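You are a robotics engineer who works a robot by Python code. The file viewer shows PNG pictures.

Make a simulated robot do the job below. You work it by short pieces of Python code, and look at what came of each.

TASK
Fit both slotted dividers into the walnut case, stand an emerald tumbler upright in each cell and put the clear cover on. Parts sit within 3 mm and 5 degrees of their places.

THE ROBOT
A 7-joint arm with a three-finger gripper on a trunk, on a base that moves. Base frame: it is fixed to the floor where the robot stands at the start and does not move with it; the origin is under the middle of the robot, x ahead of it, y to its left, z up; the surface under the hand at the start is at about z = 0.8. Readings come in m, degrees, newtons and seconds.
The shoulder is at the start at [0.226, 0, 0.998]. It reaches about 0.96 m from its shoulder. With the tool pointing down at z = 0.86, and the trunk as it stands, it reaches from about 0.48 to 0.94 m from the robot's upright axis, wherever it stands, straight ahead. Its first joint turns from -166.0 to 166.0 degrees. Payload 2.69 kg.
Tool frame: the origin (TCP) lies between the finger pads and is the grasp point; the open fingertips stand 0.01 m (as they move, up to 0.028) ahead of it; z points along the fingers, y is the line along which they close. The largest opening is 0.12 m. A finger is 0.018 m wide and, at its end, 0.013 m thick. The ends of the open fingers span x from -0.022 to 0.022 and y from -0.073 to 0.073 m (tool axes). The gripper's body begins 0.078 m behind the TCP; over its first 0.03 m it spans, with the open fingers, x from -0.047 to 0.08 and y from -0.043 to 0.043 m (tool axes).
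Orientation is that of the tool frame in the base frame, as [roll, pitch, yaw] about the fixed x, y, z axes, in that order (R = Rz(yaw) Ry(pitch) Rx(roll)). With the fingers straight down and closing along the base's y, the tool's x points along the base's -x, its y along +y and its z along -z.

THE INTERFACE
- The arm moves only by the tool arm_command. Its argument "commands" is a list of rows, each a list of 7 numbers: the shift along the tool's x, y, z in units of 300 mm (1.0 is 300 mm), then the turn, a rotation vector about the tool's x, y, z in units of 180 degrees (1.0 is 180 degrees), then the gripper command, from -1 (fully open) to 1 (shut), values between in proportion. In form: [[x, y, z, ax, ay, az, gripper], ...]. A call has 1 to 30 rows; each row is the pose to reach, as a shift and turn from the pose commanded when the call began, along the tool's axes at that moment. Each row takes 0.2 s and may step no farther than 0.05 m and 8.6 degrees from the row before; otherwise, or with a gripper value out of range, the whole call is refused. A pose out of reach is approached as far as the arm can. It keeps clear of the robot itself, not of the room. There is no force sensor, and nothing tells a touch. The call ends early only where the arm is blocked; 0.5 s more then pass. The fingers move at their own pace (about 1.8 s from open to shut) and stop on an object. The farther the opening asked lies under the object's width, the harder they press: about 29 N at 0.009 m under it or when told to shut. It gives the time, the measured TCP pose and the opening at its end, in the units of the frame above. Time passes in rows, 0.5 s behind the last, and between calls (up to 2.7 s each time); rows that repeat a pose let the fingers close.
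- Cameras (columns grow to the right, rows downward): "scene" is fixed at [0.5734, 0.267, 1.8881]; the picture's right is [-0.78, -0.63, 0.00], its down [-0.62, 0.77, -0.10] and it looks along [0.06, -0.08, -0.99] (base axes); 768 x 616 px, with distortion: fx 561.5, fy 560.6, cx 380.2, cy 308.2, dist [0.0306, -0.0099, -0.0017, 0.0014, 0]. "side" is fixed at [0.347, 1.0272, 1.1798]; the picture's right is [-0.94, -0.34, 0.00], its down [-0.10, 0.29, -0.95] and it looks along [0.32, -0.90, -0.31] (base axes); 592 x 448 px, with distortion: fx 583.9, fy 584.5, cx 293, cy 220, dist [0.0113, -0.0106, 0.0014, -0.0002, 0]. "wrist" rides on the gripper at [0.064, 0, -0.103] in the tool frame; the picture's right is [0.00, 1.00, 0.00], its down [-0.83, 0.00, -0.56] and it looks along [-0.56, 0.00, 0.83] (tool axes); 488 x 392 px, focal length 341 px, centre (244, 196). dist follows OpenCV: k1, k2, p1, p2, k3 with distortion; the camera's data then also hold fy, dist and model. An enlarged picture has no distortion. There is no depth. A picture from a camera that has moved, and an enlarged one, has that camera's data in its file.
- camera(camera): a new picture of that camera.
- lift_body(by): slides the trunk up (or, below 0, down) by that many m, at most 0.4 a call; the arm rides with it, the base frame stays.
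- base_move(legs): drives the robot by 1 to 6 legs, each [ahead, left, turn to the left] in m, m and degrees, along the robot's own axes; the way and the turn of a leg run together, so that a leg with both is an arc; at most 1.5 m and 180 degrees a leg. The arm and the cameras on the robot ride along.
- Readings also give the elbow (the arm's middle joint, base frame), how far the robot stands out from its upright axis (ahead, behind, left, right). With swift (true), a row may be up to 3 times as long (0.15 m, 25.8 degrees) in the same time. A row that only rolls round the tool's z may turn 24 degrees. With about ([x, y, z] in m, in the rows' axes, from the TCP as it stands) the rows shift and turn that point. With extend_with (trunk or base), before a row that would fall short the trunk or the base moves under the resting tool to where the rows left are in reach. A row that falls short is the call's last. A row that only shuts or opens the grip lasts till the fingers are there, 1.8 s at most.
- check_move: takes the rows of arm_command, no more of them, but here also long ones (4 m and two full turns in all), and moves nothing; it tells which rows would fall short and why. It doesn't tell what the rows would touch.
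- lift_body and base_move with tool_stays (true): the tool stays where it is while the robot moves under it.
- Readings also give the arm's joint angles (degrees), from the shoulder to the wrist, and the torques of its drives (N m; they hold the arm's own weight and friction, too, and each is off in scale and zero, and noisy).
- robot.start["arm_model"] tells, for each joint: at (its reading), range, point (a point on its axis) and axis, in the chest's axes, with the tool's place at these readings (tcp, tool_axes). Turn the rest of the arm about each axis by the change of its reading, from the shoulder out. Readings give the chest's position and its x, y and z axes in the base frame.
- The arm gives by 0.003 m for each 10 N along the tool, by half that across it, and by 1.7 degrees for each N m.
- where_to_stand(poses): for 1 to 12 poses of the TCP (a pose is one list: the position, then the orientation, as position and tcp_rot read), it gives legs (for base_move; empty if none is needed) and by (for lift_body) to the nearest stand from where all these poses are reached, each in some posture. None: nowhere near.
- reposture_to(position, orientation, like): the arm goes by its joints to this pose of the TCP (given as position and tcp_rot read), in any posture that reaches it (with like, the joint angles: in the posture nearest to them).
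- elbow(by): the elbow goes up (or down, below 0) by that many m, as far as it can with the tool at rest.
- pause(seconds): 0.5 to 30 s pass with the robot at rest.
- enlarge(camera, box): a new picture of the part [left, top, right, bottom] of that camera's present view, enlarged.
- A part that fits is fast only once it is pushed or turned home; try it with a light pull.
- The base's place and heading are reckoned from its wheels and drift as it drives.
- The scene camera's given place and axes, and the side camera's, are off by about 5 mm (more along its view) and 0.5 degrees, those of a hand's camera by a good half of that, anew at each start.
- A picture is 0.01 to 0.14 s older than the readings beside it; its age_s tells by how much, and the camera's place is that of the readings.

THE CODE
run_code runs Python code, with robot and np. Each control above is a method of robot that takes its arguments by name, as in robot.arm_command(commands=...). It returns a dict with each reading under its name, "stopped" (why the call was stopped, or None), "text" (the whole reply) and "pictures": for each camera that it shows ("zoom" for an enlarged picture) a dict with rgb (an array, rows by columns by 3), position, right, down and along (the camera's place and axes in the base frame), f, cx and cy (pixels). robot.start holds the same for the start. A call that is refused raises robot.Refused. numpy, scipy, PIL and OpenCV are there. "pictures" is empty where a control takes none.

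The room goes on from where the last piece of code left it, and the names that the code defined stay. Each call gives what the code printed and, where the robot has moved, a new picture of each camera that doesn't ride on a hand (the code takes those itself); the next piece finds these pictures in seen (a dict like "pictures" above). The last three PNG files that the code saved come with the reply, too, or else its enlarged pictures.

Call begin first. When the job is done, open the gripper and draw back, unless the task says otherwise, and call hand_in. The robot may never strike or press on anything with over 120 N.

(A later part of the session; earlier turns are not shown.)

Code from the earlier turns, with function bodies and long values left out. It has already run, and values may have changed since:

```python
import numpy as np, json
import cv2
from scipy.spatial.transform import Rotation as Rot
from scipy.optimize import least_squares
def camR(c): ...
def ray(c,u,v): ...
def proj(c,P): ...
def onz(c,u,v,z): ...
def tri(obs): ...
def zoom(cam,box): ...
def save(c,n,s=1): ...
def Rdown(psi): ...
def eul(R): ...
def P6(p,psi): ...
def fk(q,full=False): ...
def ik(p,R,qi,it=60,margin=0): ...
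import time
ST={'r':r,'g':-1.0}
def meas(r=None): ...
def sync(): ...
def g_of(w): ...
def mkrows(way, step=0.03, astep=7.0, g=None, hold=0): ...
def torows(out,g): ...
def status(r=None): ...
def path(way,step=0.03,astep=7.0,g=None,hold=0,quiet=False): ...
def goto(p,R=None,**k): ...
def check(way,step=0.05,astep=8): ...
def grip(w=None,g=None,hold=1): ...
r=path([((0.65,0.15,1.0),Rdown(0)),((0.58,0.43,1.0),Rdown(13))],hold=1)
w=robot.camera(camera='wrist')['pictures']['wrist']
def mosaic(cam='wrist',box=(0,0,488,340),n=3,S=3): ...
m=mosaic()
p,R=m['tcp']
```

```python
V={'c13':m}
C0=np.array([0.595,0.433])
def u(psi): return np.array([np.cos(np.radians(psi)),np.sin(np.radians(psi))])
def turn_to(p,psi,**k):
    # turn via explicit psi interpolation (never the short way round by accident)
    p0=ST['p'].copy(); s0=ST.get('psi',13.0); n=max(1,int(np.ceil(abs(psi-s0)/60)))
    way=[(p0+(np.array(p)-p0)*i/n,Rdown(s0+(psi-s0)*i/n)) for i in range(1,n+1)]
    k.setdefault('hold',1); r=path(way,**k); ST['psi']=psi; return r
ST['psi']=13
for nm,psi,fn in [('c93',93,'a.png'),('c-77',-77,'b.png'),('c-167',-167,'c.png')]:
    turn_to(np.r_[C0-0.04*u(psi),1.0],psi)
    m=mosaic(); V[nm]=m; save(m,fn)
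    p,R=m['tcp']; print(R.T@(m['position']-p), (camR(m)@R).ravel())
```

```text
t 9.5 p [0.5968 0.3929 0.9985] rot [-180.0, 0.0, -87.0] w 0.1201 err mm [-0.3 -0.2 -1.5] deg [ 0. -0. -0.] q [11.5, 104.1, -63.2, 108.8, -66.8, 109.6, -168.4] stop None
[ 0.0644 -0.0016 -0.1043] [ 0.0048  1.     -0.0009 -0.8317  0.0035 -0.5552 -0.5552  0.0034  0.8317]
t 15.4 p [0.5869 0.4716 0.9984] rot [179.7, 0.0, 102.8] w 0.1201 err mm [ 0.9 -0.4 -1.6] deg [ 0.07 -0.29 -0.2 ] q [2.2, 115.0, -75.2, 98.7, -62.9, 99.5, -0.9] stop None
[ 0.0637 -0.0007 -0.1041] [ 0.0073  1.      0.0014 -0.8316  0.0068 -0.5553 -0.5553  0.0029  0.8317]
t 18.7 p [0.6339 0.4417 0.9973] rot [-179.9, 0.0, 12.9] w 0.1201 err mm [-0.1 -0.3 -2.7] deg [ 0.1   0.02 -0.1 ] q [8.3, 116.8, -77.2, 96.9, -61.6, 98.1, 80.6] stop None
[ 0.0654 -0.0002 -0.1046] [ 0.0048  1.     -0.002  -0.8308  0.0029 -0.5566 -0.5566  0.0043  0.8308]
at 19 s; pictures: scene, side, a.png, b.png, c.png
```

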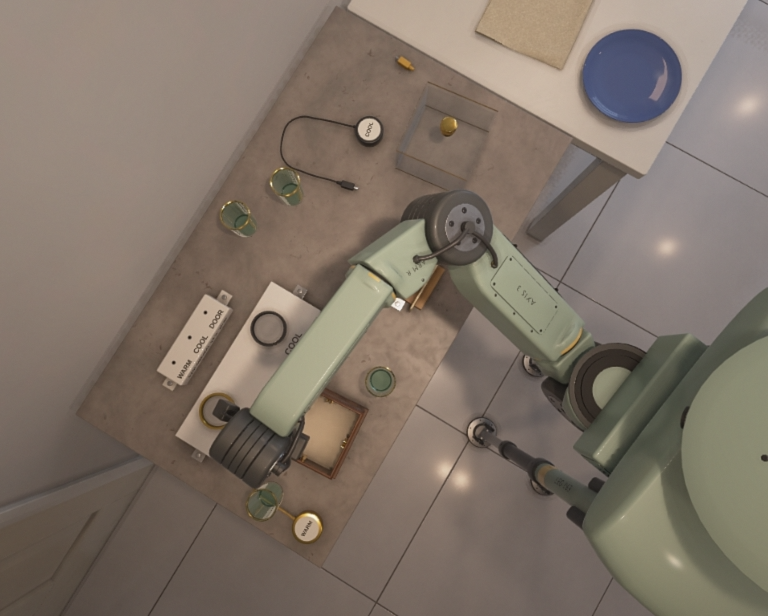

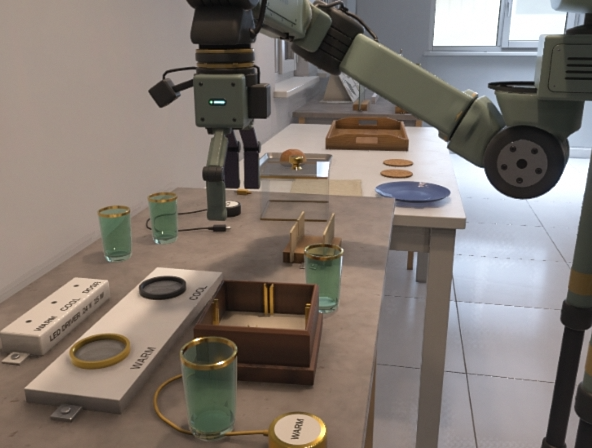

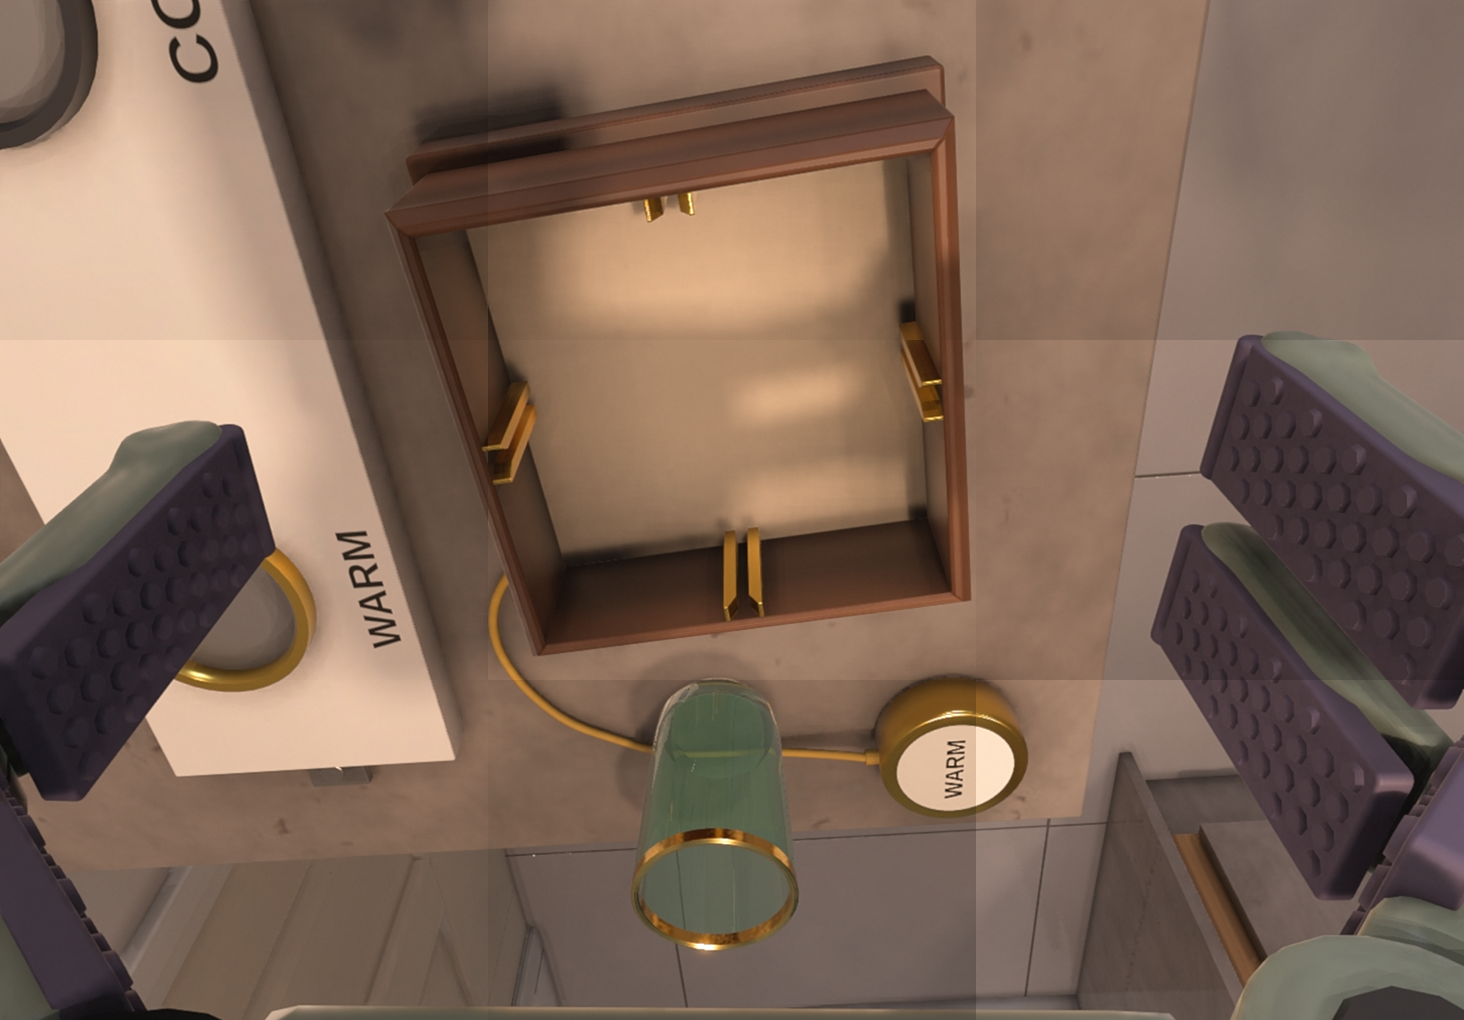

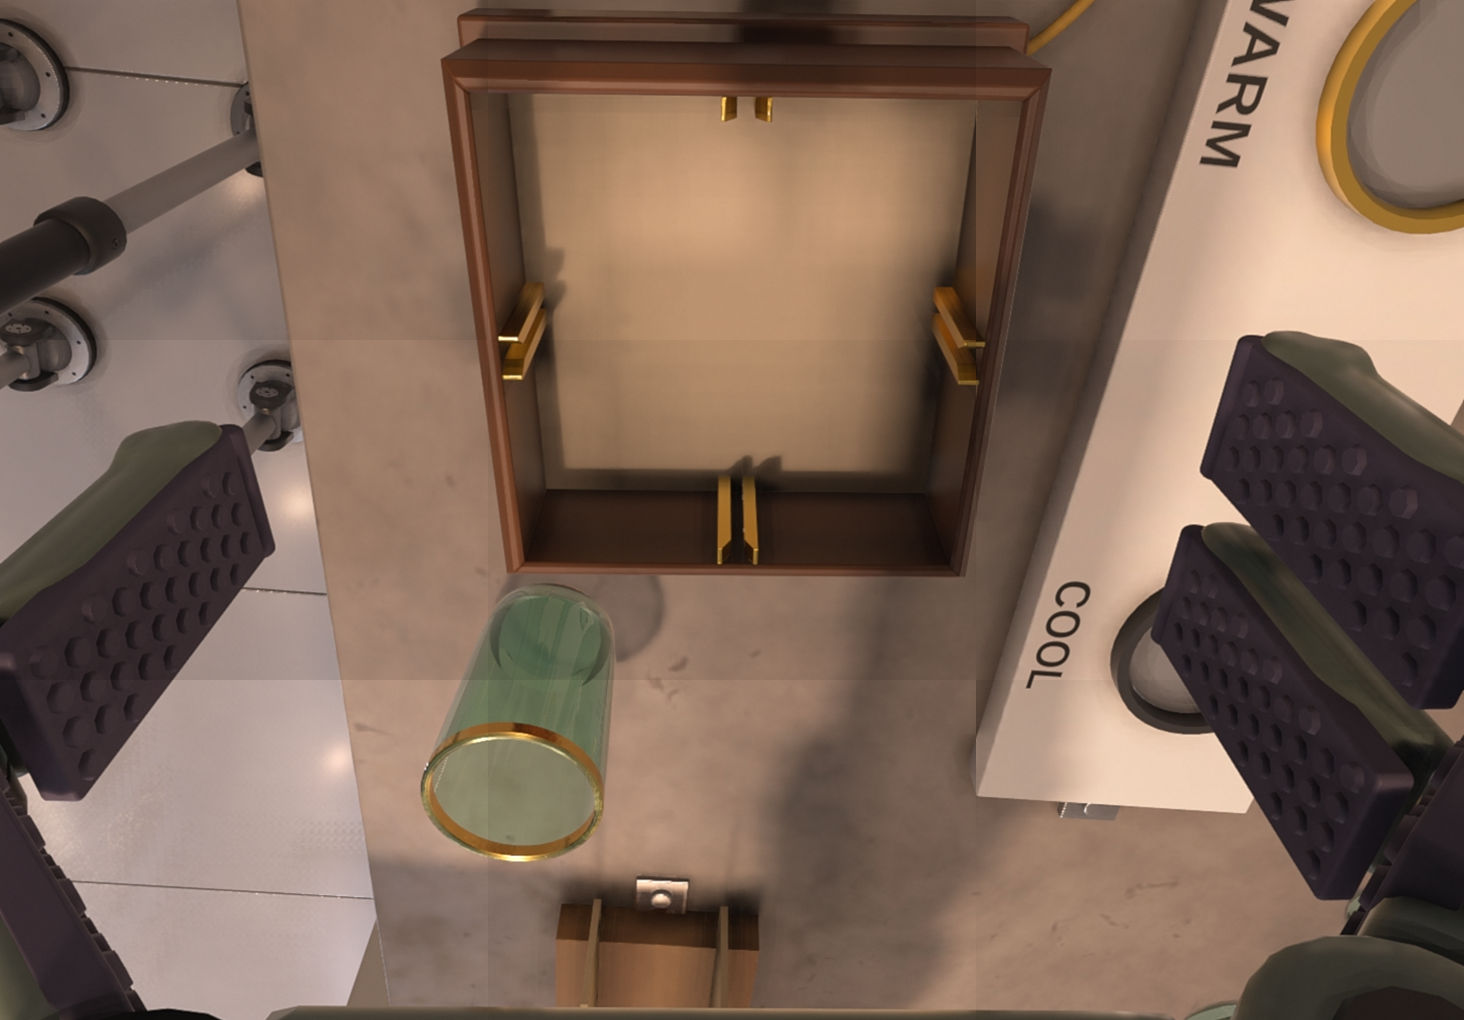

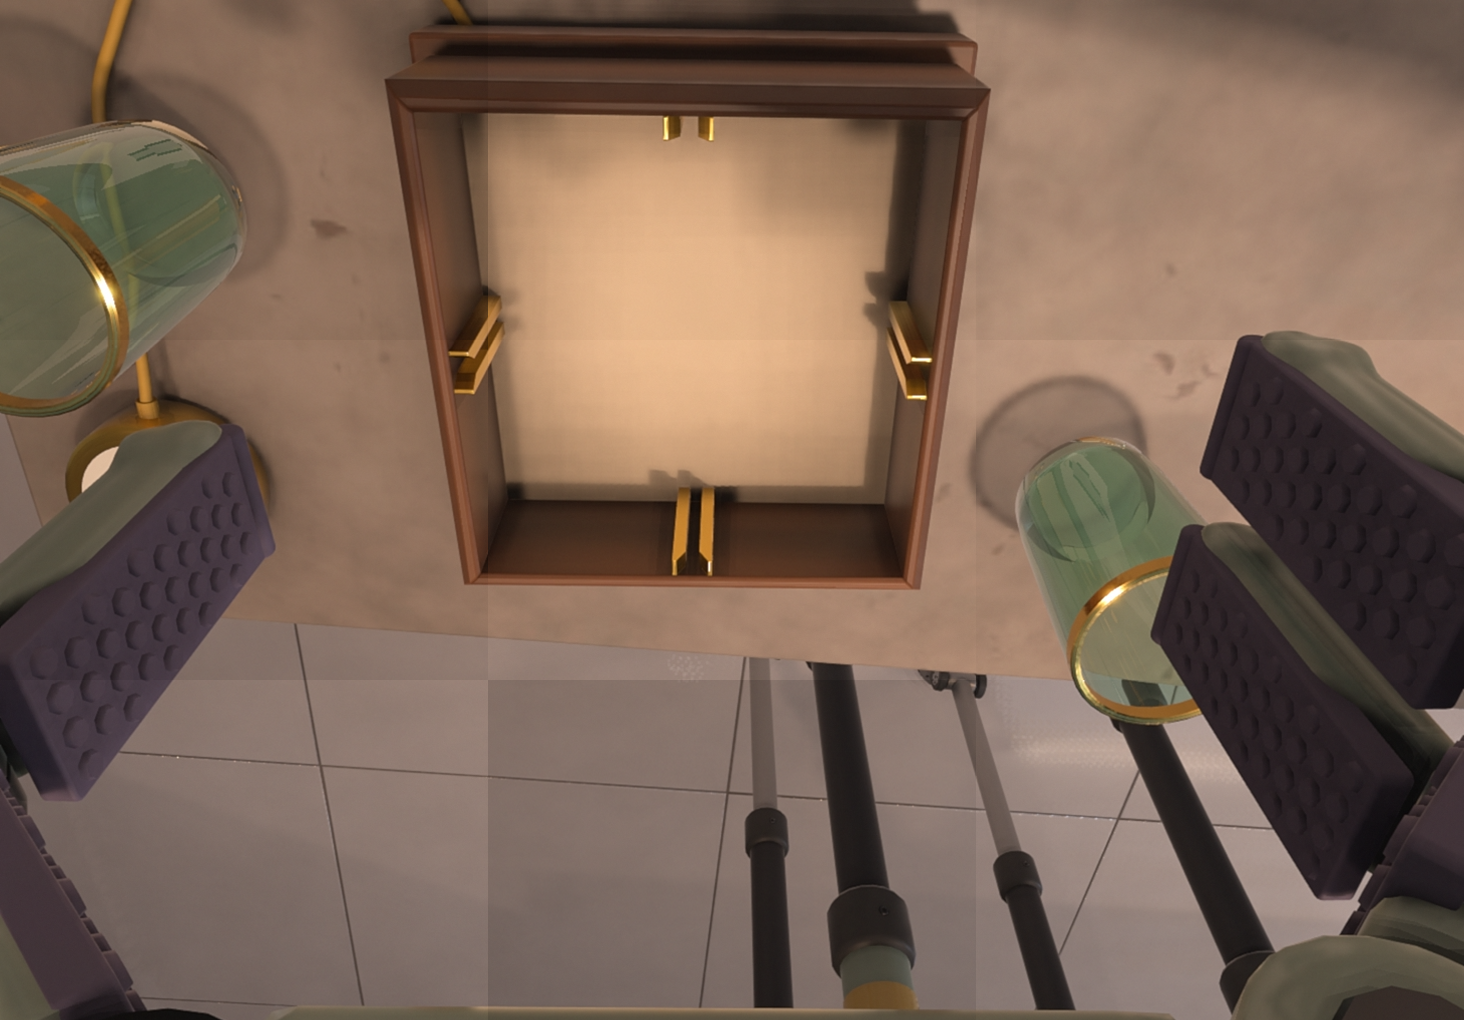

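```python
obs={
'c13':dict(o={(-1,-1):(470,124),(-1,1):(1057,134),(1,-1):(526,604),(1,1):(971,611)},f={(1,-1):(562,520),(1,1):(931,526)}),
'c93':dict(o={(1,-1):(386,213),(-1,-1):(954,116),(1,1):(536,656),(-1,1):(970,599)},f={(1,1):(565,566),(-1,1):(926,518)}),
'c-77':dict(o={(-1,1):(443,59),(1,1):(1051,69),(-1,-1):(508,572),(1,-1):(965,576)},f={(-1,-1):(546,489),(1,-1):(924,493)}),
'c-167':dict(o={(1,1):(386,79),(1,-1):(990,89),(-1,1):(465,583),(-1,-1):(920,589)},f={(-1,1):(508,499),(-1,-1):(885,504)})}
def Rz(a): return Rot.from_euler('z',a,degrees=True).as_matrix()
CAMP=np.array([0.064,0,-0.103]); a_=np.arcsin(0.5561); CAMR=np.array([[0,1,0],[-np.cos(a_),0,-np.sin(a_)],[-np.sin(a_),0,np.cos(a_)]])
def corr(c,x):
    # x: shift (cam axes) and rotvec (cam axes)
    R=camR(c); d=dict(c); d['position']=np.array(c['position'])+R.T@x[:3]
    R2=Rot.from_rotvec(x[3:6]).as_matrix().T@R
    d['right'],d['down'],d['along']=R2; return d
def fromtcp(c):
    p,R=c['tcp']; d=dict(c); d['position']=p+R@CAMP; d['right'],d['down'],d['along']=CAMR@R.T; return d
def fit(src):
    names=list(obs)
    def res(x):
        out=[]
        for i,n in enumerate(names):
            c=corr(corr(src(V[n]),x[7:13]),x[13+6*i:19+6*i])
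            for key,(h,z) in (('o',(x[3],x[4])),('f',(x[5],x[6]))):
                for s,uv in obs[n][key].items():
                    P=Rz(x[2])@np.array([s[0]*h,s[1]*h,z])+[x[0],x[1],0]
                    out+=list((proj(c,P)[0]-uv)/1.0)
            out+=list(x[13+6*i:16+6*i]/0.0004)+list(x[16+6*i:19+6*i]/np.radians(0.08))
        out+=list(x[7:10]/0.003)+list(x[10:13]/np.radians(0.3))
        return np.array(out)
    x=np.r_[0.595,0.433,13,0.065,0.865,0.06,0.825,np.zeros(6+6*len(names))]
    s=least_squares(res,x,x_scale='jac'); 
    cov=np.linalg.inv(s.jac.T@s.jac); sd=np.sqrt(np.diag(cov))
    print('cost',s.cost,s.x[:7],'\n sd',sd[:13],'\n mount',s.x[7:10]*1000,np.degrees(s.x[10:13]))
    print(s.x[13:].reshape(-1,6)*[1000,1000,1000,57.3,57.3,57.3]); return s
s1=fit(lambda c:c); s2=fit(fromtcp)
```

```text
cost 15.338445559185285 [ 0.5983  0.4431 12.3211  0.0665  0.852   0.0605  0.8122] 
 sd [0.0003 0.0004 0.3004 0.0019 0.0078 0.0018 0.0089 0.0008 0.003  0.003
 0.0023 0.0032 0.0044] 
 mount [ 0.5036 -0.9876 -0.1768] [-0.0501  0.1442  0.0722]
[[-0.4365  0.5719  0.0344 -0.1069 -0.0746 -0.0135]
 [ 0.3972 -0.3497 -0.1804  0.062   0.0903  0.0094]
 [ 0.3234 -0.4274 -0.2198  0.0847  0.0642  0.0359]
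 [-0.2751  0.1877  0.3626 -0.0434 -0.0697 -0.0267]]
cost 13.311348553158986 [ 0.5977  0.4431 12.0205  0.066   0.8534  0.06    0.814 ] 
 sd [0.0003 0.0004 0.3005 0.0019 0.0078 0.0018 0.0089 0.0008 0.003  0.003
 0.0023 0.0033 0.0044] 
 mount [ 0.48   -0.3847 -0.0675] [-0.0332  0.173   0.0995]
[[ 0.0847  0.3902  0.5764 -0.0751 -0.0006  0.0659]
 [ 0.2003 -0.3457 -0.3177  0.0652  0.0512  0.0098]
 [-0.2494 -0.2805 -0.1354  0.0618 -0.0048 -0.0745]
 [-0.027   0.2292 -0.1245 -0.0543 -0.0335  0.0059]]
at 19 s; pictures: none, as the robot has not moved
```

```python
C0=np.array([0.598,0.443])
def view(nm,p,psi,**k):
    turn_to(p,psi,hold=2); m=mosaic(**k); V[nm]=m; return m
view('d1',np.r_[C0-0.12*u(-167),0.96],-167)
view('d2',np.r_[C0-0.035*u(-122),0.95],-122)
view('d3',np.r_[C0-0.13*u(-77)+0.03*u(13),0.97],-77)
view('d4',np.r_[C0-0.02*u(-77),0.94],-77)
view('d5',np.r_[C0-0.02*u(13)-0.06*u(103),1.04],13)
view('d6',np.r_[C0-0.02*u(13),0.94],13)
save(V['d2'],'a.png');save(V['d3'],'b.png');save(V['d6'],'c.png')
```

```text
t 19.9 p [0.7165 0.4709 0.9588] rot [-179.9, 0.1, 13.0] w 0.1201 err mm [ 1.6  0.9 -1.2] deg [ 0.07  0.12 -0.  ] q [2.1, 112.1, -85.2, 82.5, -68.4, 97.3, 69.6] stop None
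t 21.8 p [0.6147 0.4735 0.95  ] rot [179.7, 0.0, 57.7] w 0.1201 err mm [-1.8  0.8  0. ] deg [-0.16 -0.25 -0.3 ] q [2.5, 108.9, -78.1, 99.3, -69.5, 98.3, 42.3] stop None
t 23.8 p [0.5983 0.578  0.9693] rot [-179.8, 0.2, 103.1] w 0.1201 err mm [ 0.3  1.6 -0.7] deg [-0.24  0.15  0.1 ] q [-16.5, 107.5, -79.3, 79.7, -74.1, 103.5, -3.6] stop None
t 25.2 p [0.595 0.463 0.94 ] rot [-179.9, 0.0, 102.9] w 0.1201 err mm [1.5 0.5 0. ] deg [-0.02  0.1  -0.1 ] q [2.9, 104.0, -74.3, 104.5, -72.1, 101.3, 2.0] stop None
t 28.6 p [0.5918 0.3785 1.0388] rot [-179.9, 0.1, -167.2] w 0.1201 err mm [-0.2 -1.5 -1.2] deg [-0.08 -0.12 -0.2 ] q [14.6, 110.8, -61.7, 106.7, -60.5, 109.1, -90.7] stop None
t 29.9 p [0.579  0.4377 0.9371] rot [-179.8, 0.1, -167.3] w 0.1201 err mm [ 0.5 -0.8 -2.9] deg [-0.17 -0.14 -0.3 ] q [6.9, 105.4, -73.7, 110.5, -69.7, 99.6, -85.5] stop None
at 30 s; pictures: scene, side, a.png, b.png, c.png
```

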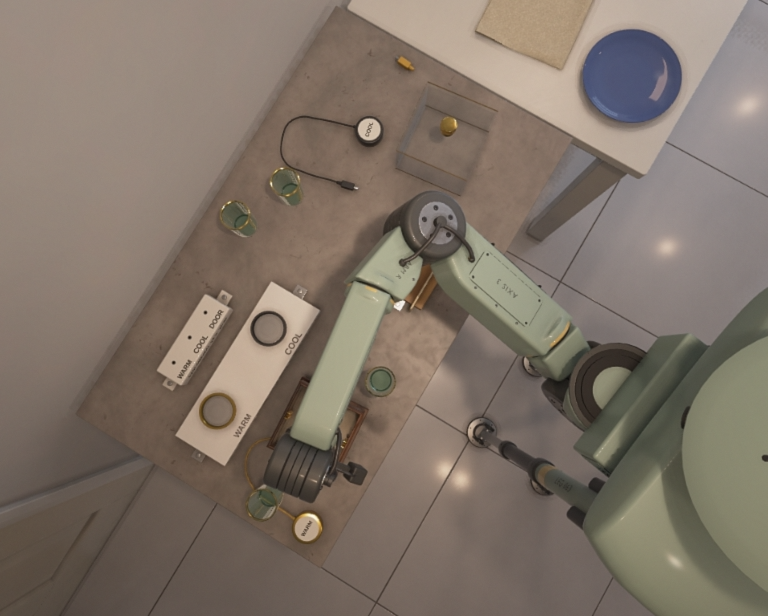

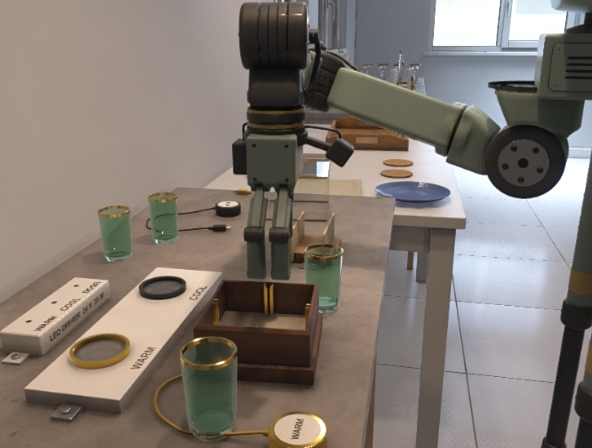

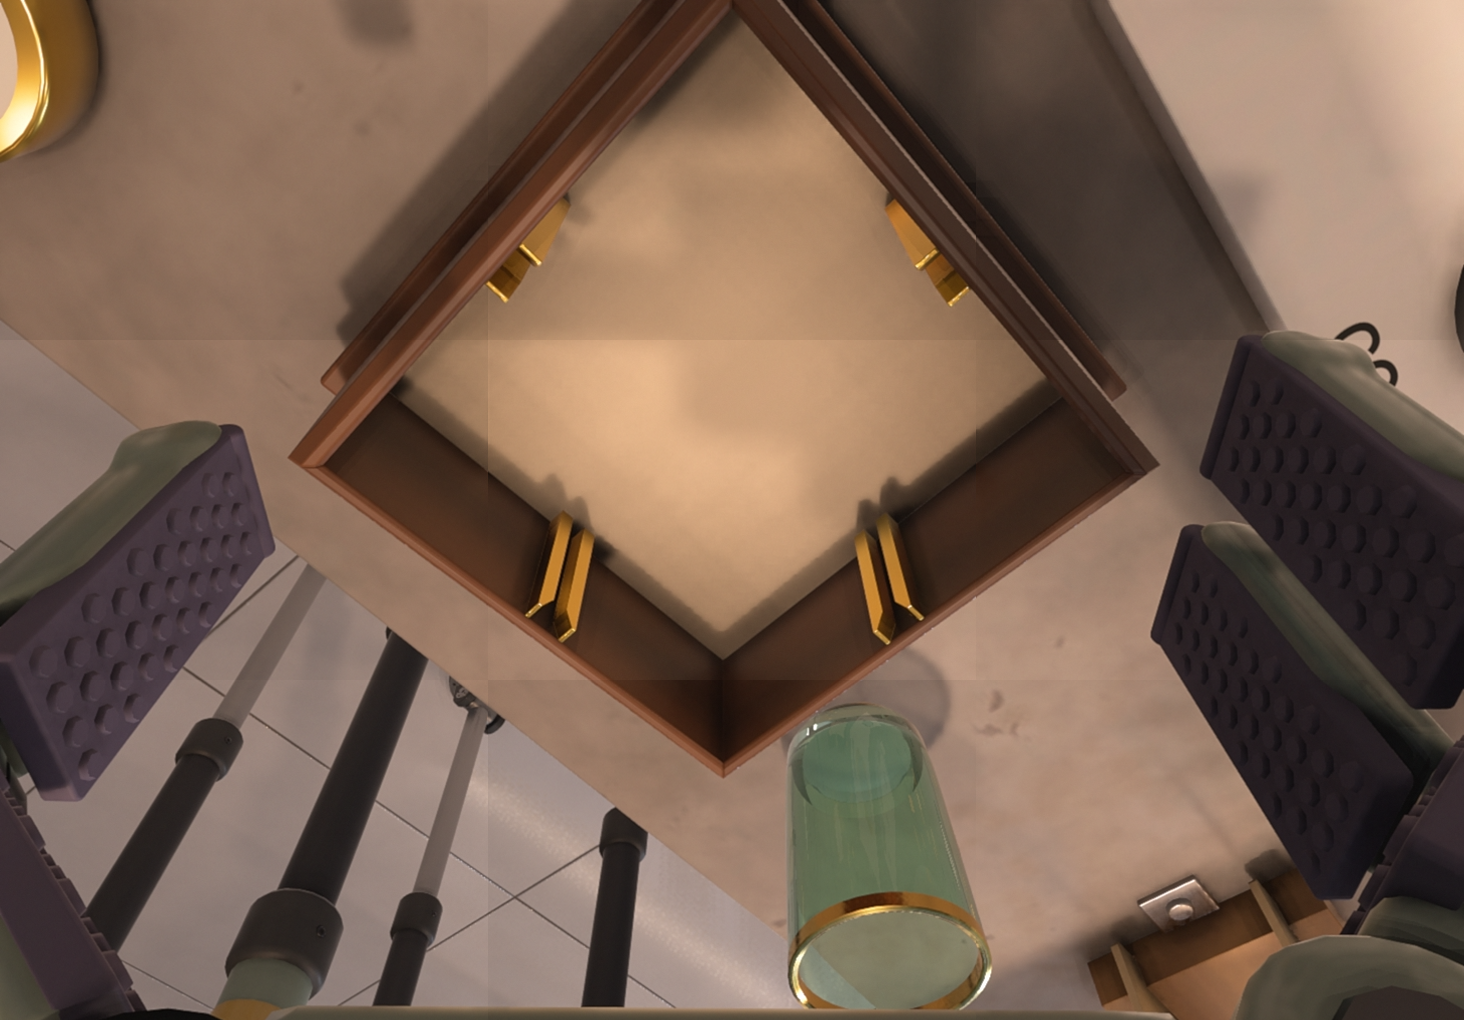

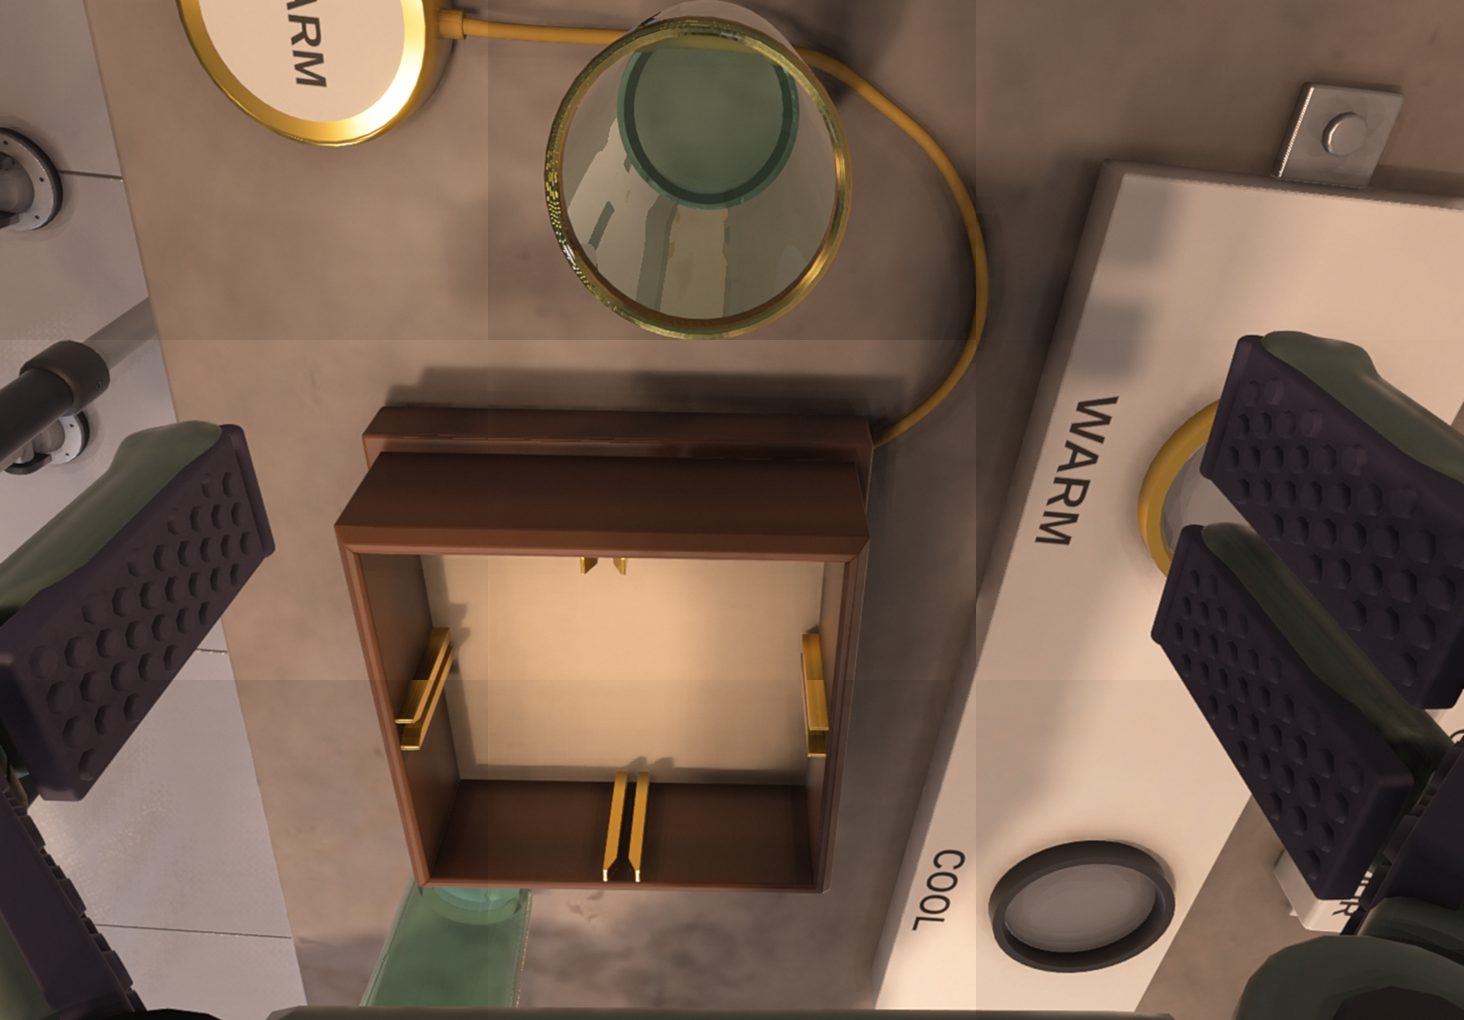

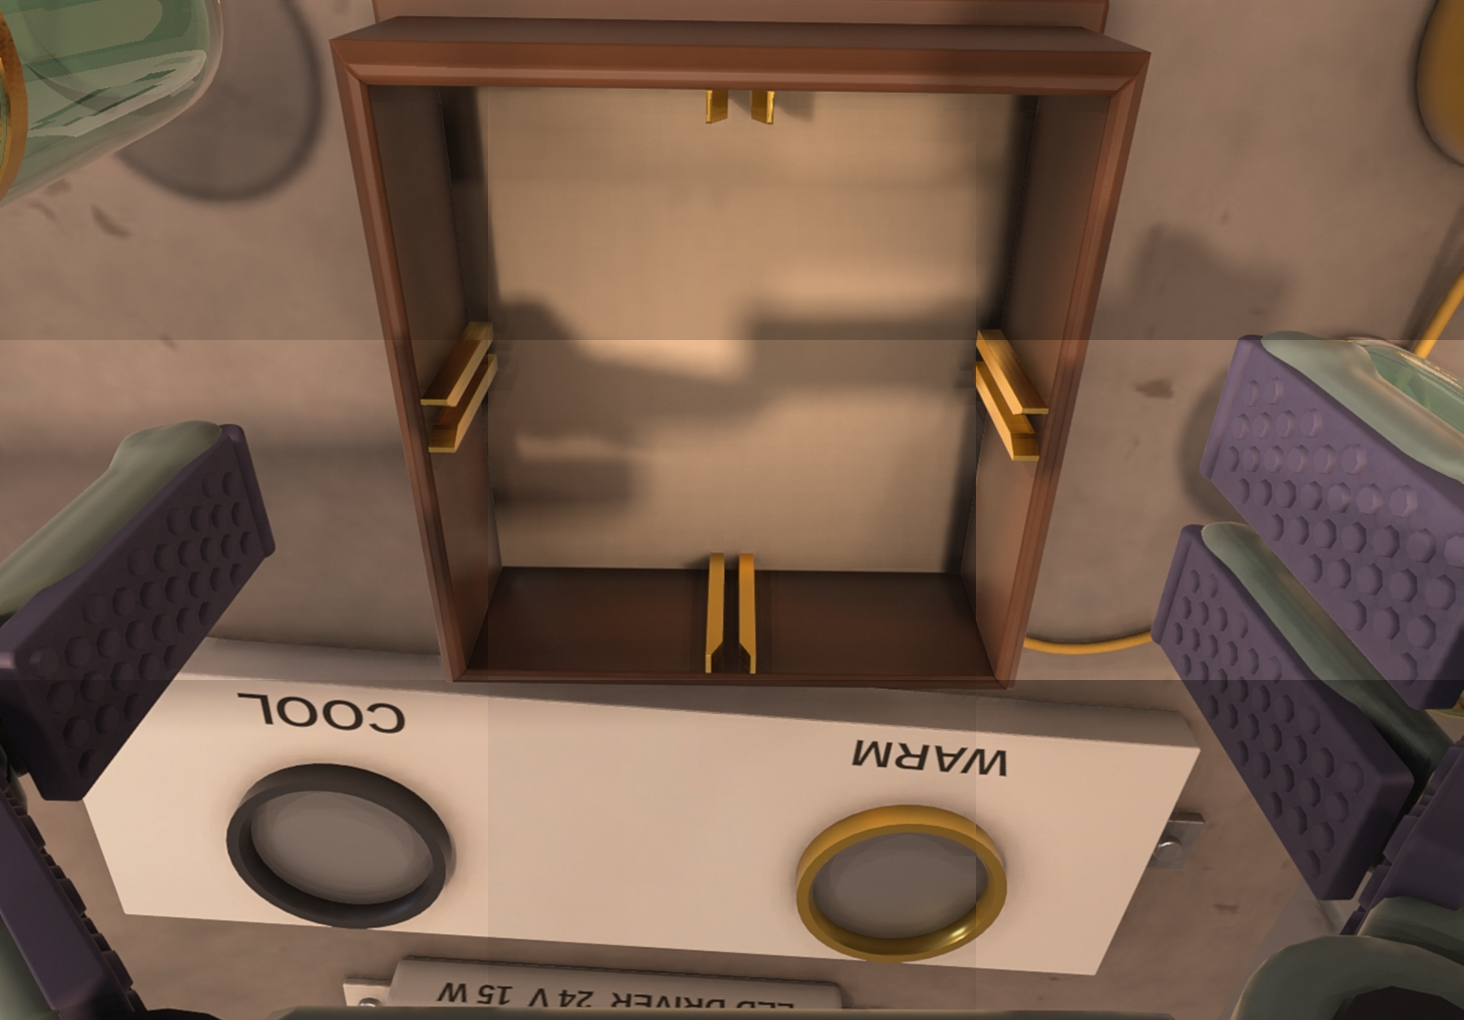

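```python
obs['d2']=dict(o={(-1,1):(288,458),(1,-1):(1160,464),(-1,-1):(724,778)},f={(-1,-1):(723,659)})
obs['d3']=dict(o={(-1,1):(334,524),(1,1):(869,536)},f={(-1,-1):(459,779),(1,-1):(807,786)})
obs['d6']=dict(o={(-1,-1):(330,40),(-1,1):(1151,53),(1,-1):(452,682),(1,1):(1014,688)},f={(1,-1):(501,566),(1,1):(962,573)})
s1=fit(lambda c:c); s2=fit(fromtcp)
save(V['d1'],'a.png');save(V['d4'],'b.png');save(V['d5'],'c.png')
```

```text
cost 41.33044910788656 [ 0.5981  0.443  12.7598  0.0654  0.8567  0.0597  0.8171] 
 sd [0.0002 0.0002 0.2257 0.0003 0.0032 0.0003 0.0033 0.0006 0.0017 0.0025
 0.0017 0.0025 0.0033] 
 mount [-0.2582  0.1348  0.6111] [-0.1251  0.3548 -0.3094]
[[-0.3521  0.685   0.0256 -0.1088 -0.0557 -0.0047]
 [ 0.5011 -0.177  -0.1267  0.0466  0.1118  0.0146]
 [ 0.3613 -0.3437 -0.2748  0.0835  0.0727  0.0402]
 [-0.2725  0.3547  0.386  -0.0573 -0.0639 -0.0259]
 [-0.1787 -0.1019 -0.4944 -0.0121 -0.0331  0.0355]
 [ 0.2945  0.2773  0.0481 -0.0355  0.0499 -0.0999]
 [-0.3583 -0.692   0.447   0.0746 -0.0565  0.0183]]
cost 46.61449387690344 [ 0.5977  0.4435 12.3526  0.0657  0.855   0.06    0.8152] 
 sd [0.0002 0.0002 0.2248 0.0003 0.0032 0.0003 0.0033 0.0006 0.0017 0.0025
 0.0017 0.0025 0.0033] 
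 mount [ 0.3975 -0.6606 -0.0024] [-0.1148  0.3066 -0.2275]
[[ 0.1476  0.748   0.4936 -0.119   0.0112  0.087 ]
 [ 0.0492  0.1192 -0.29    0.0001  0.0275  0.014 ]
 [-0.3024 -0.1426 -0.4465  0.058  -0.0124 -0.0622]
 [-0.3439  0.4759 -0.3171 -0.078  -0.086  -0.0006]
 [ 0.4579 -0.5694  0.6349  0.0625  0.0842  0.0344]
 [ 0.2071  0.1961  0.3506 -0.0189  0.0299 -0.0736]
 [-0.2084 -0.8389 -0.4256  0.0871 -0.0326 -0.0153]]
at 30 s; pictures: a.png, b.png, c.png
```

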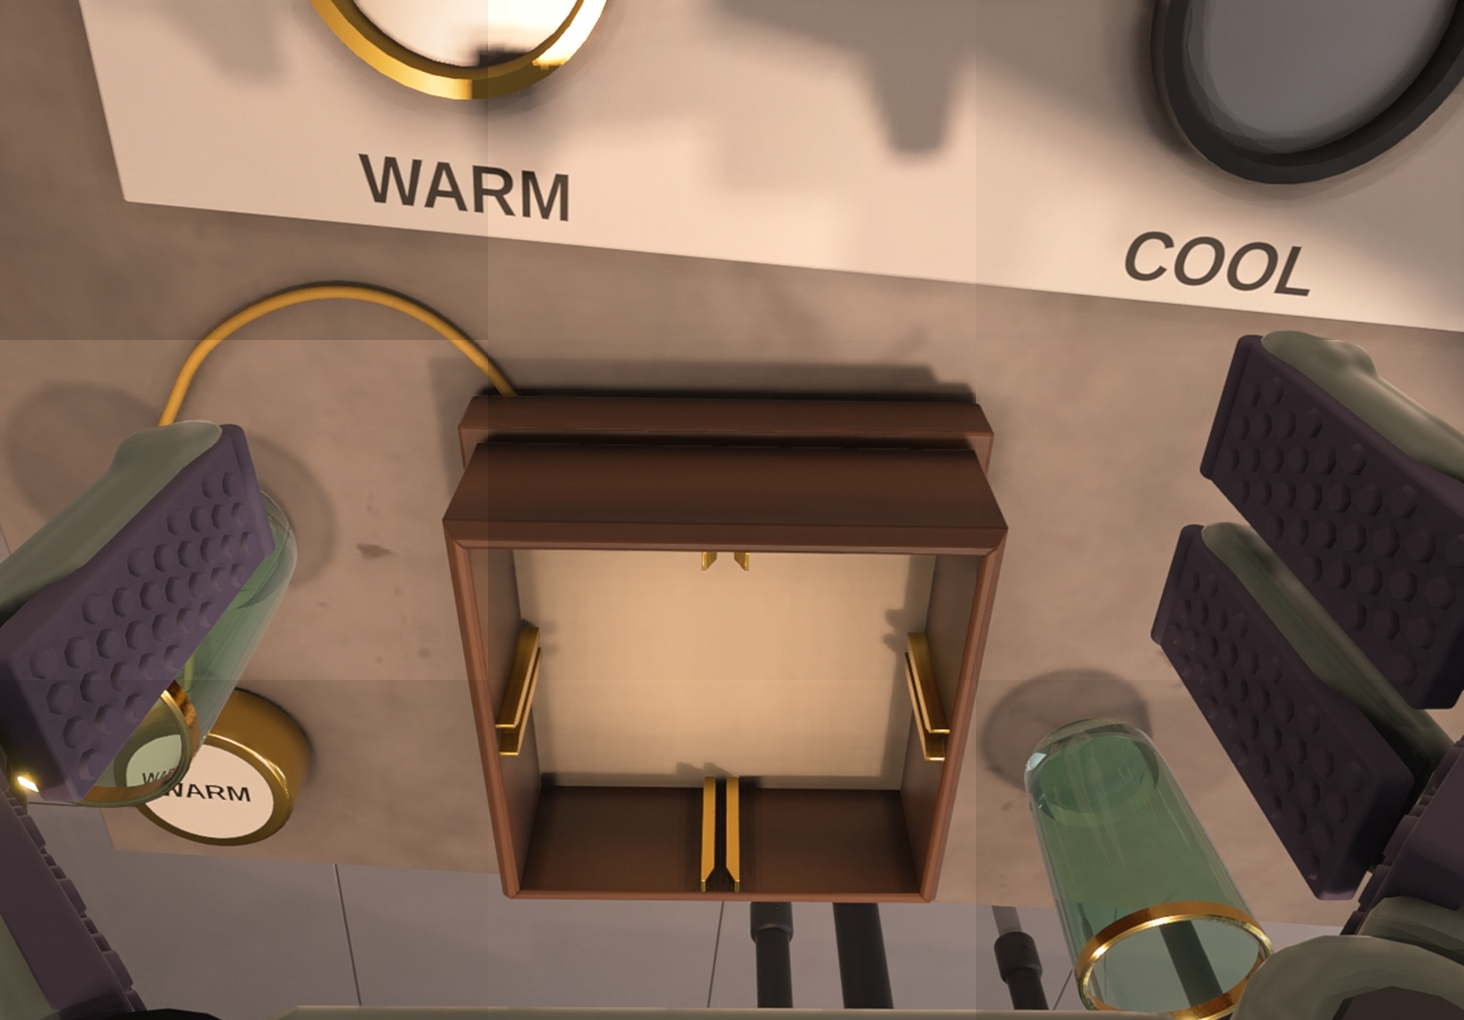

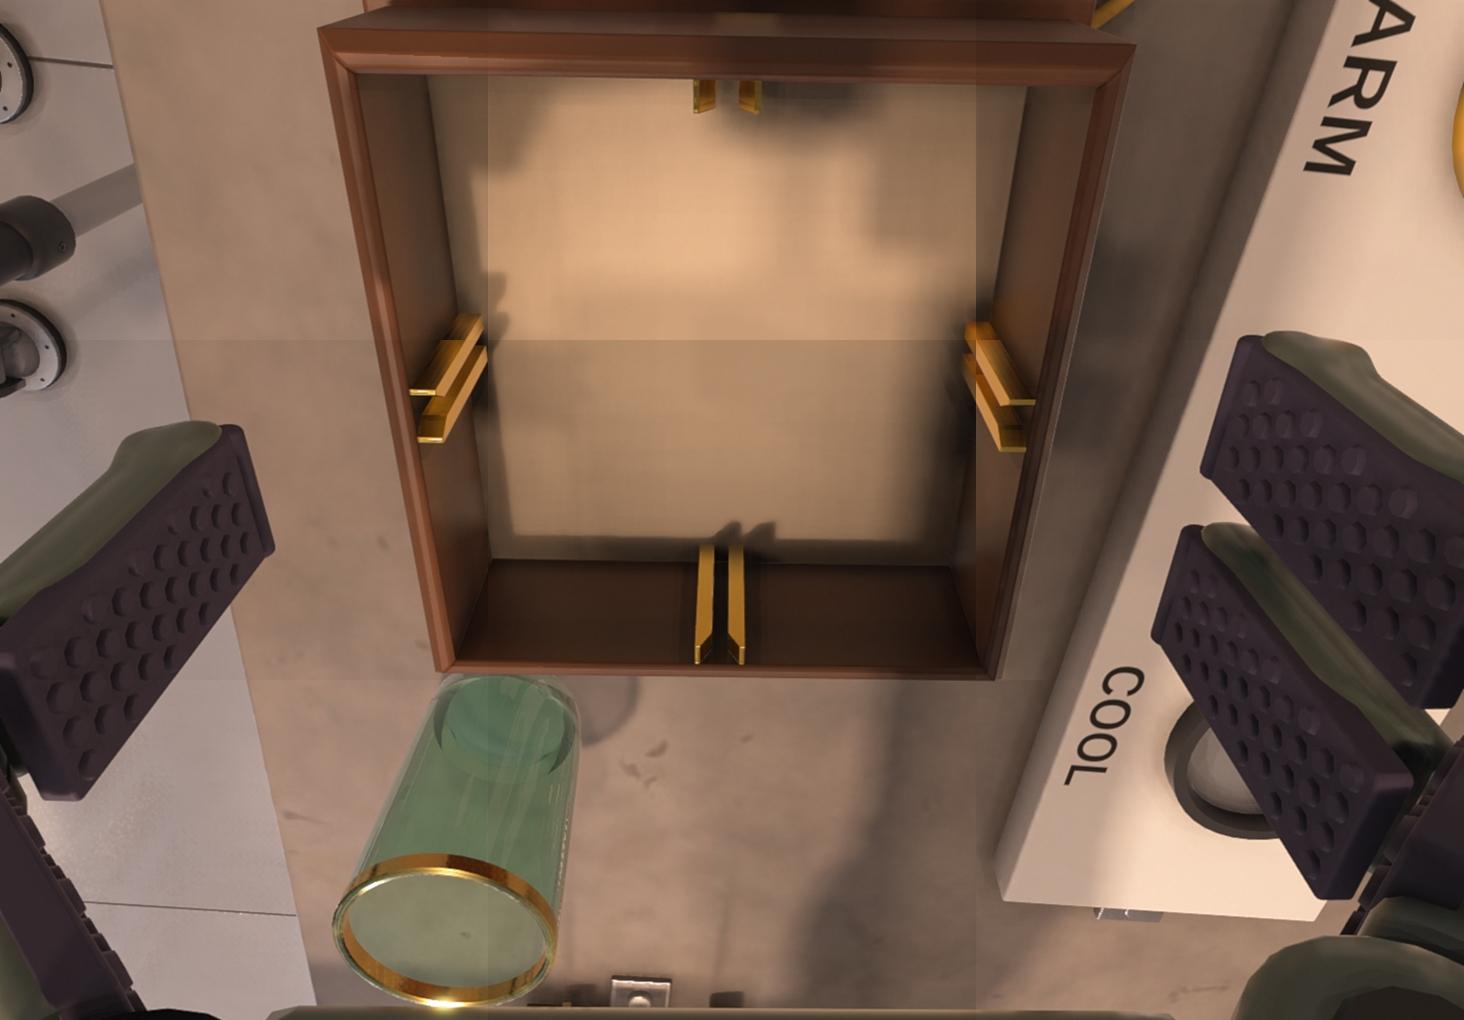

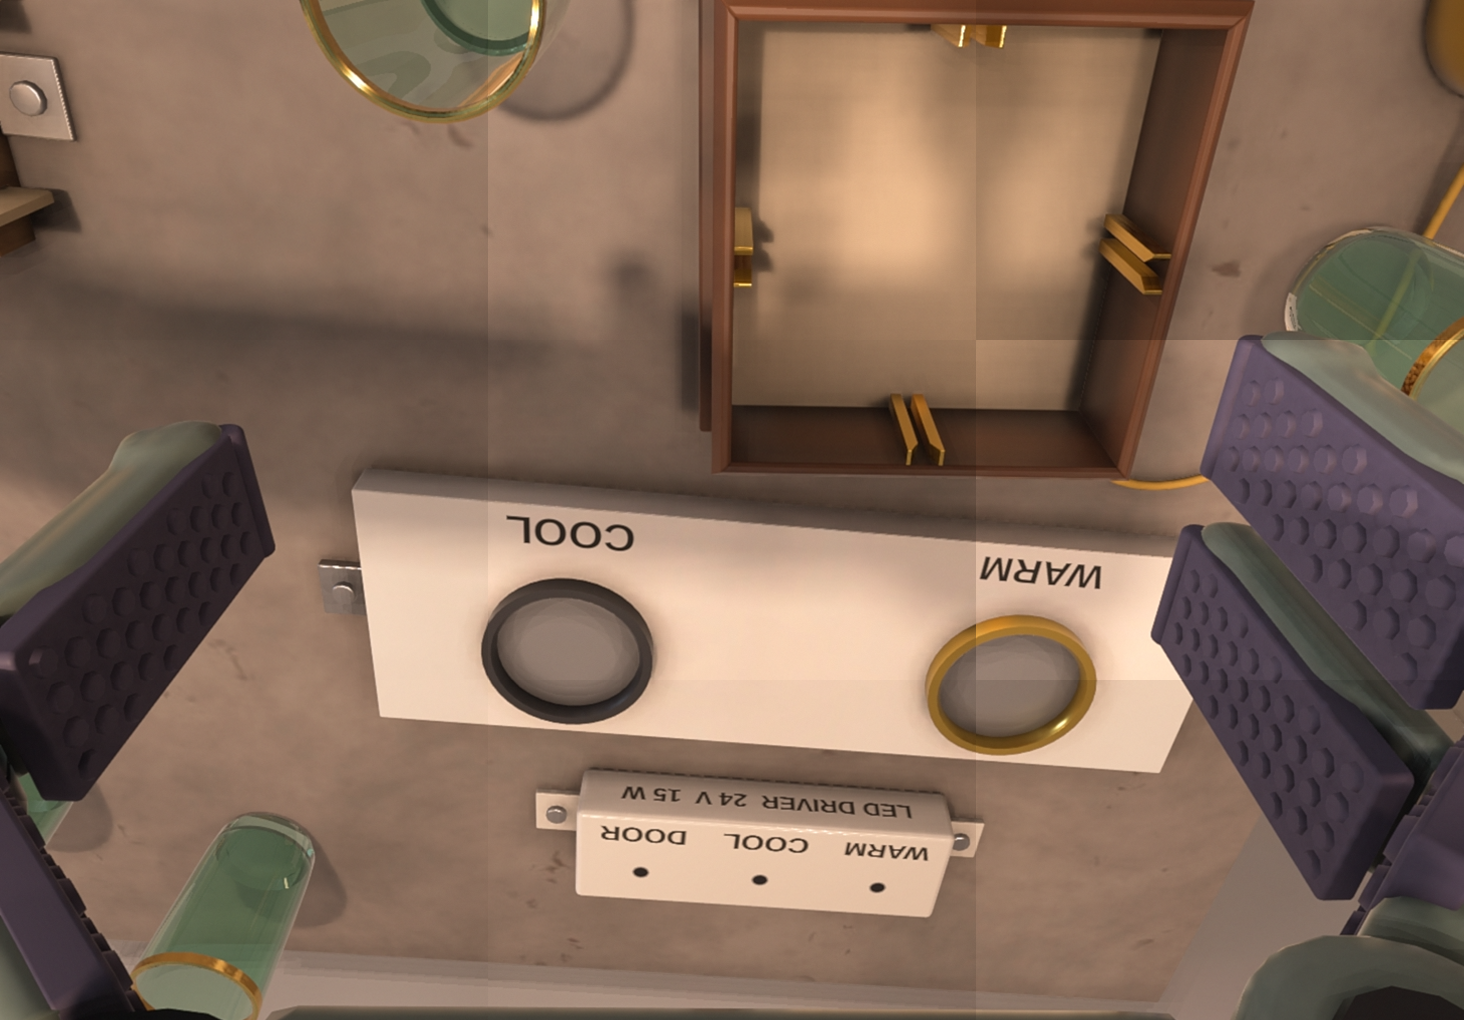

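```python
obs['d1']=dict(o={(1,1):(443,520),(1,-1):(1008,527),(-1,1):(504,897),(-1,-1):(934,902)},f={(-1,1):(541,786),(-1,-1):(901,790)})
obs['d4']=dict(o={(-1,1):(318,29),(1,1):(1136,45),(-1,-1):(436,671),(1,-1):(1000,680)},f={(-1,-1):(492,559),(1,-1):(951,566)})
obs['d5']=dict(o={(1,-1):(712,472),(1,1):(1131,478)},f={(1,1):(1079,411)})
def pause(s=1.0,quiet=False):
    ST['r']=robot.pause(seconds=s)
    if not quiet: status()
for i in range(3): pause(1.0)
goto(ST['p']+[0,0,0.02],step=0.004,hold=2); pause(1.0)
goto(ST['p']+[0,0,-0.01],step=0.002,hold=2); pause(1.0)
goto(ST['p']+[0.01,0,0],step=0.002,hold=2); pause(1.0)
goto(ST['p']+[-0.01,0,0],step=0.002,hold=2); pause(1.0)
goto(ST['p']+[0,0.01,0],step=0.002,hold=2); pause(1.0)
goto(ST['p']+[0,-0.01,0],step=0.002,hold=2); pause(1.0)
```

```text
t 30.9 p [0.5791 0.4377 0.9373] rot [-179.9, 0.1, -167.3] w 0.1201 err mm [ 0.6 -0.8 -2.7] deg [-0.08 -0.12 -0.3 ] q [7.0, 105.3, -73.6, 110.5, -69.7, 99.5, -85.5] stop None
t 31.9 p [0.5791 0.4377 0.9373] rot [-179.9, 0.1, -167.3] w 0.1201 err mm [ 0.6 -0.8 -2.7] deg [-0.08 -0.12 -0.3 ] q [7.0, 105.4, -73.6, 110.5, -69.7, 99.5, -85.5] stop None
t 32.9 p [0.5791 0.4377 0.9373] rot [-179.9, 0.1, -167.3] w 0.1201 err mm [ 0.6 -0.8 -2.7] deg [-0.08 -0.12 -0.3 ] q [7.0, 105.4, -73.6, 110.5, -69.7, 99.5, -85.5] stop None
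t 34.3 p [0.5782 0.4372 0.9577] rot [-179.9, 0.1, -167.3] w 0.1201 err mm [-0.3 -1.3 -2.3] deg [-0.08 -0.12 -0.3 ] q [6.6, 106.8, -71.9, 108.7, -68.0, 101.2, -86.0] stop None
t 35.3 p [0.5782 0.4372 0.9576] rot [-179.9, 0.1, -167.3] w 0.1201 err mm [-0.3 -1.3 -2.4] deg [-0.08 -0.12 -0.3 ] q [6.6, 106.8, -71.9, 108.7, -68.0, 101.1, -86.0] stop None
t 36.8 p [0.5791 0.4383 0.9483] rot [-179.9, 0.1, -167.3] w 0.1201 err mm [ 0.6 -0.2 -1.7] deg [-0.08 -0.12 -0.3 ] q [6.7, 106.1, -72.7, 109.5, -68.8, 100.4, -85.8] stop None
t 37.8 p [0.5791 0.4384 0.9484] rot [-179.9, 0.1, -167.3] w 0.1201 err mm [ 0.6 -0.1 -1.6] deg [-0.08 -0.12 -0.3 ] q [6.7, 106.1, -72.7, 109.4, -68.8, 100.4, -85.8] stop None
t 39.3 p [0.5884 0.4395 0.9481] rot [-179.9, 0.1, -167.3] w 0.1201 err mm [-0.1  1.  -1.9] deg [-0.08 -0.12 -0.3 ] q [6.8, 105.9, -73.1, 108.1, -69.4, 100.6, -87.4] stop None
t 40.3 p [0.5883 0.4395 0.9482] rot [-179.9, 0.1, -167.3] w 0.1201 err mm [-0.2  1.  -1.8] deg [-0.08 -0.12 -0.3 ] q [6.8, 105.9, -73.0, 108.2, -69.4, 100.6, -87.4] stop None
t 41.8 p [0.5773 0.4399 0.9482] rot [-179.9, 0.1, -167.3] w 0.1201 err mm [-1.2  1.4 -1.8] deg [-0.08 -0.12 -0.3 ] q [6.6, 106.1, -72.7, 109.5, -68.8, 100.3, -85.7] stop None
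t 42.8 p [0.5775 0.4399 0.9481] rot [-179.9, 0.1, -167.3] w 0.1201 err mm [-1.   1.4 -1.9] deg [-0.08 -0.12 -0.3 ] q [6.6, 106.1, -72.7, 109.5, -68.8, 100.3, -85.7] stop None
t 44.3 p [0.5779 0.4487 0.9483] rot [-179.9, 0.1, -167.3] w 0.1201 err mm [-0.6  0.2 -1.7] deg [-0.08 -0.12 -0.3 ] q [5.0, 106.3, -73.4, 108.0, -69.2, 100.2, -85.7] stop None
t 45.3 p [0.5779 0.4486 0.9483] rot [-179.9, 0.1, -167.3] w 0.1201 err mm [-0.6  0.1 -1.7] deg [-0.08 -0.12 -0.3 ] q [5.0, 106.3, -73.4, 108.1, -69.2, 100.2, -85.7] stop None
t 46.8 p [0.5791 0.4392 0.9487] rot [-179.9, 0.1, -167.3] w 0.1201 err mm [ 0.6  0.7 -1.3] deg [-0.08 -0.12 -0.3 ] q [6.6, 106.1, -72.8, 109.5, -68.9, 100.3, -85.8] stop None
t 47.8 p [0.5792 0.4393 0.9487] rot [-179.9, 0.1, -167.3] w 0.1201 err mm [ 0.7  0.8 -1.3] deg [-0.08 -0.12 -0.3 ] q [6.6, 106.1, -72.8, 109.4, -68.9, 100.3, -85.8] stop None
at 48 s; pictures: scene, side
```

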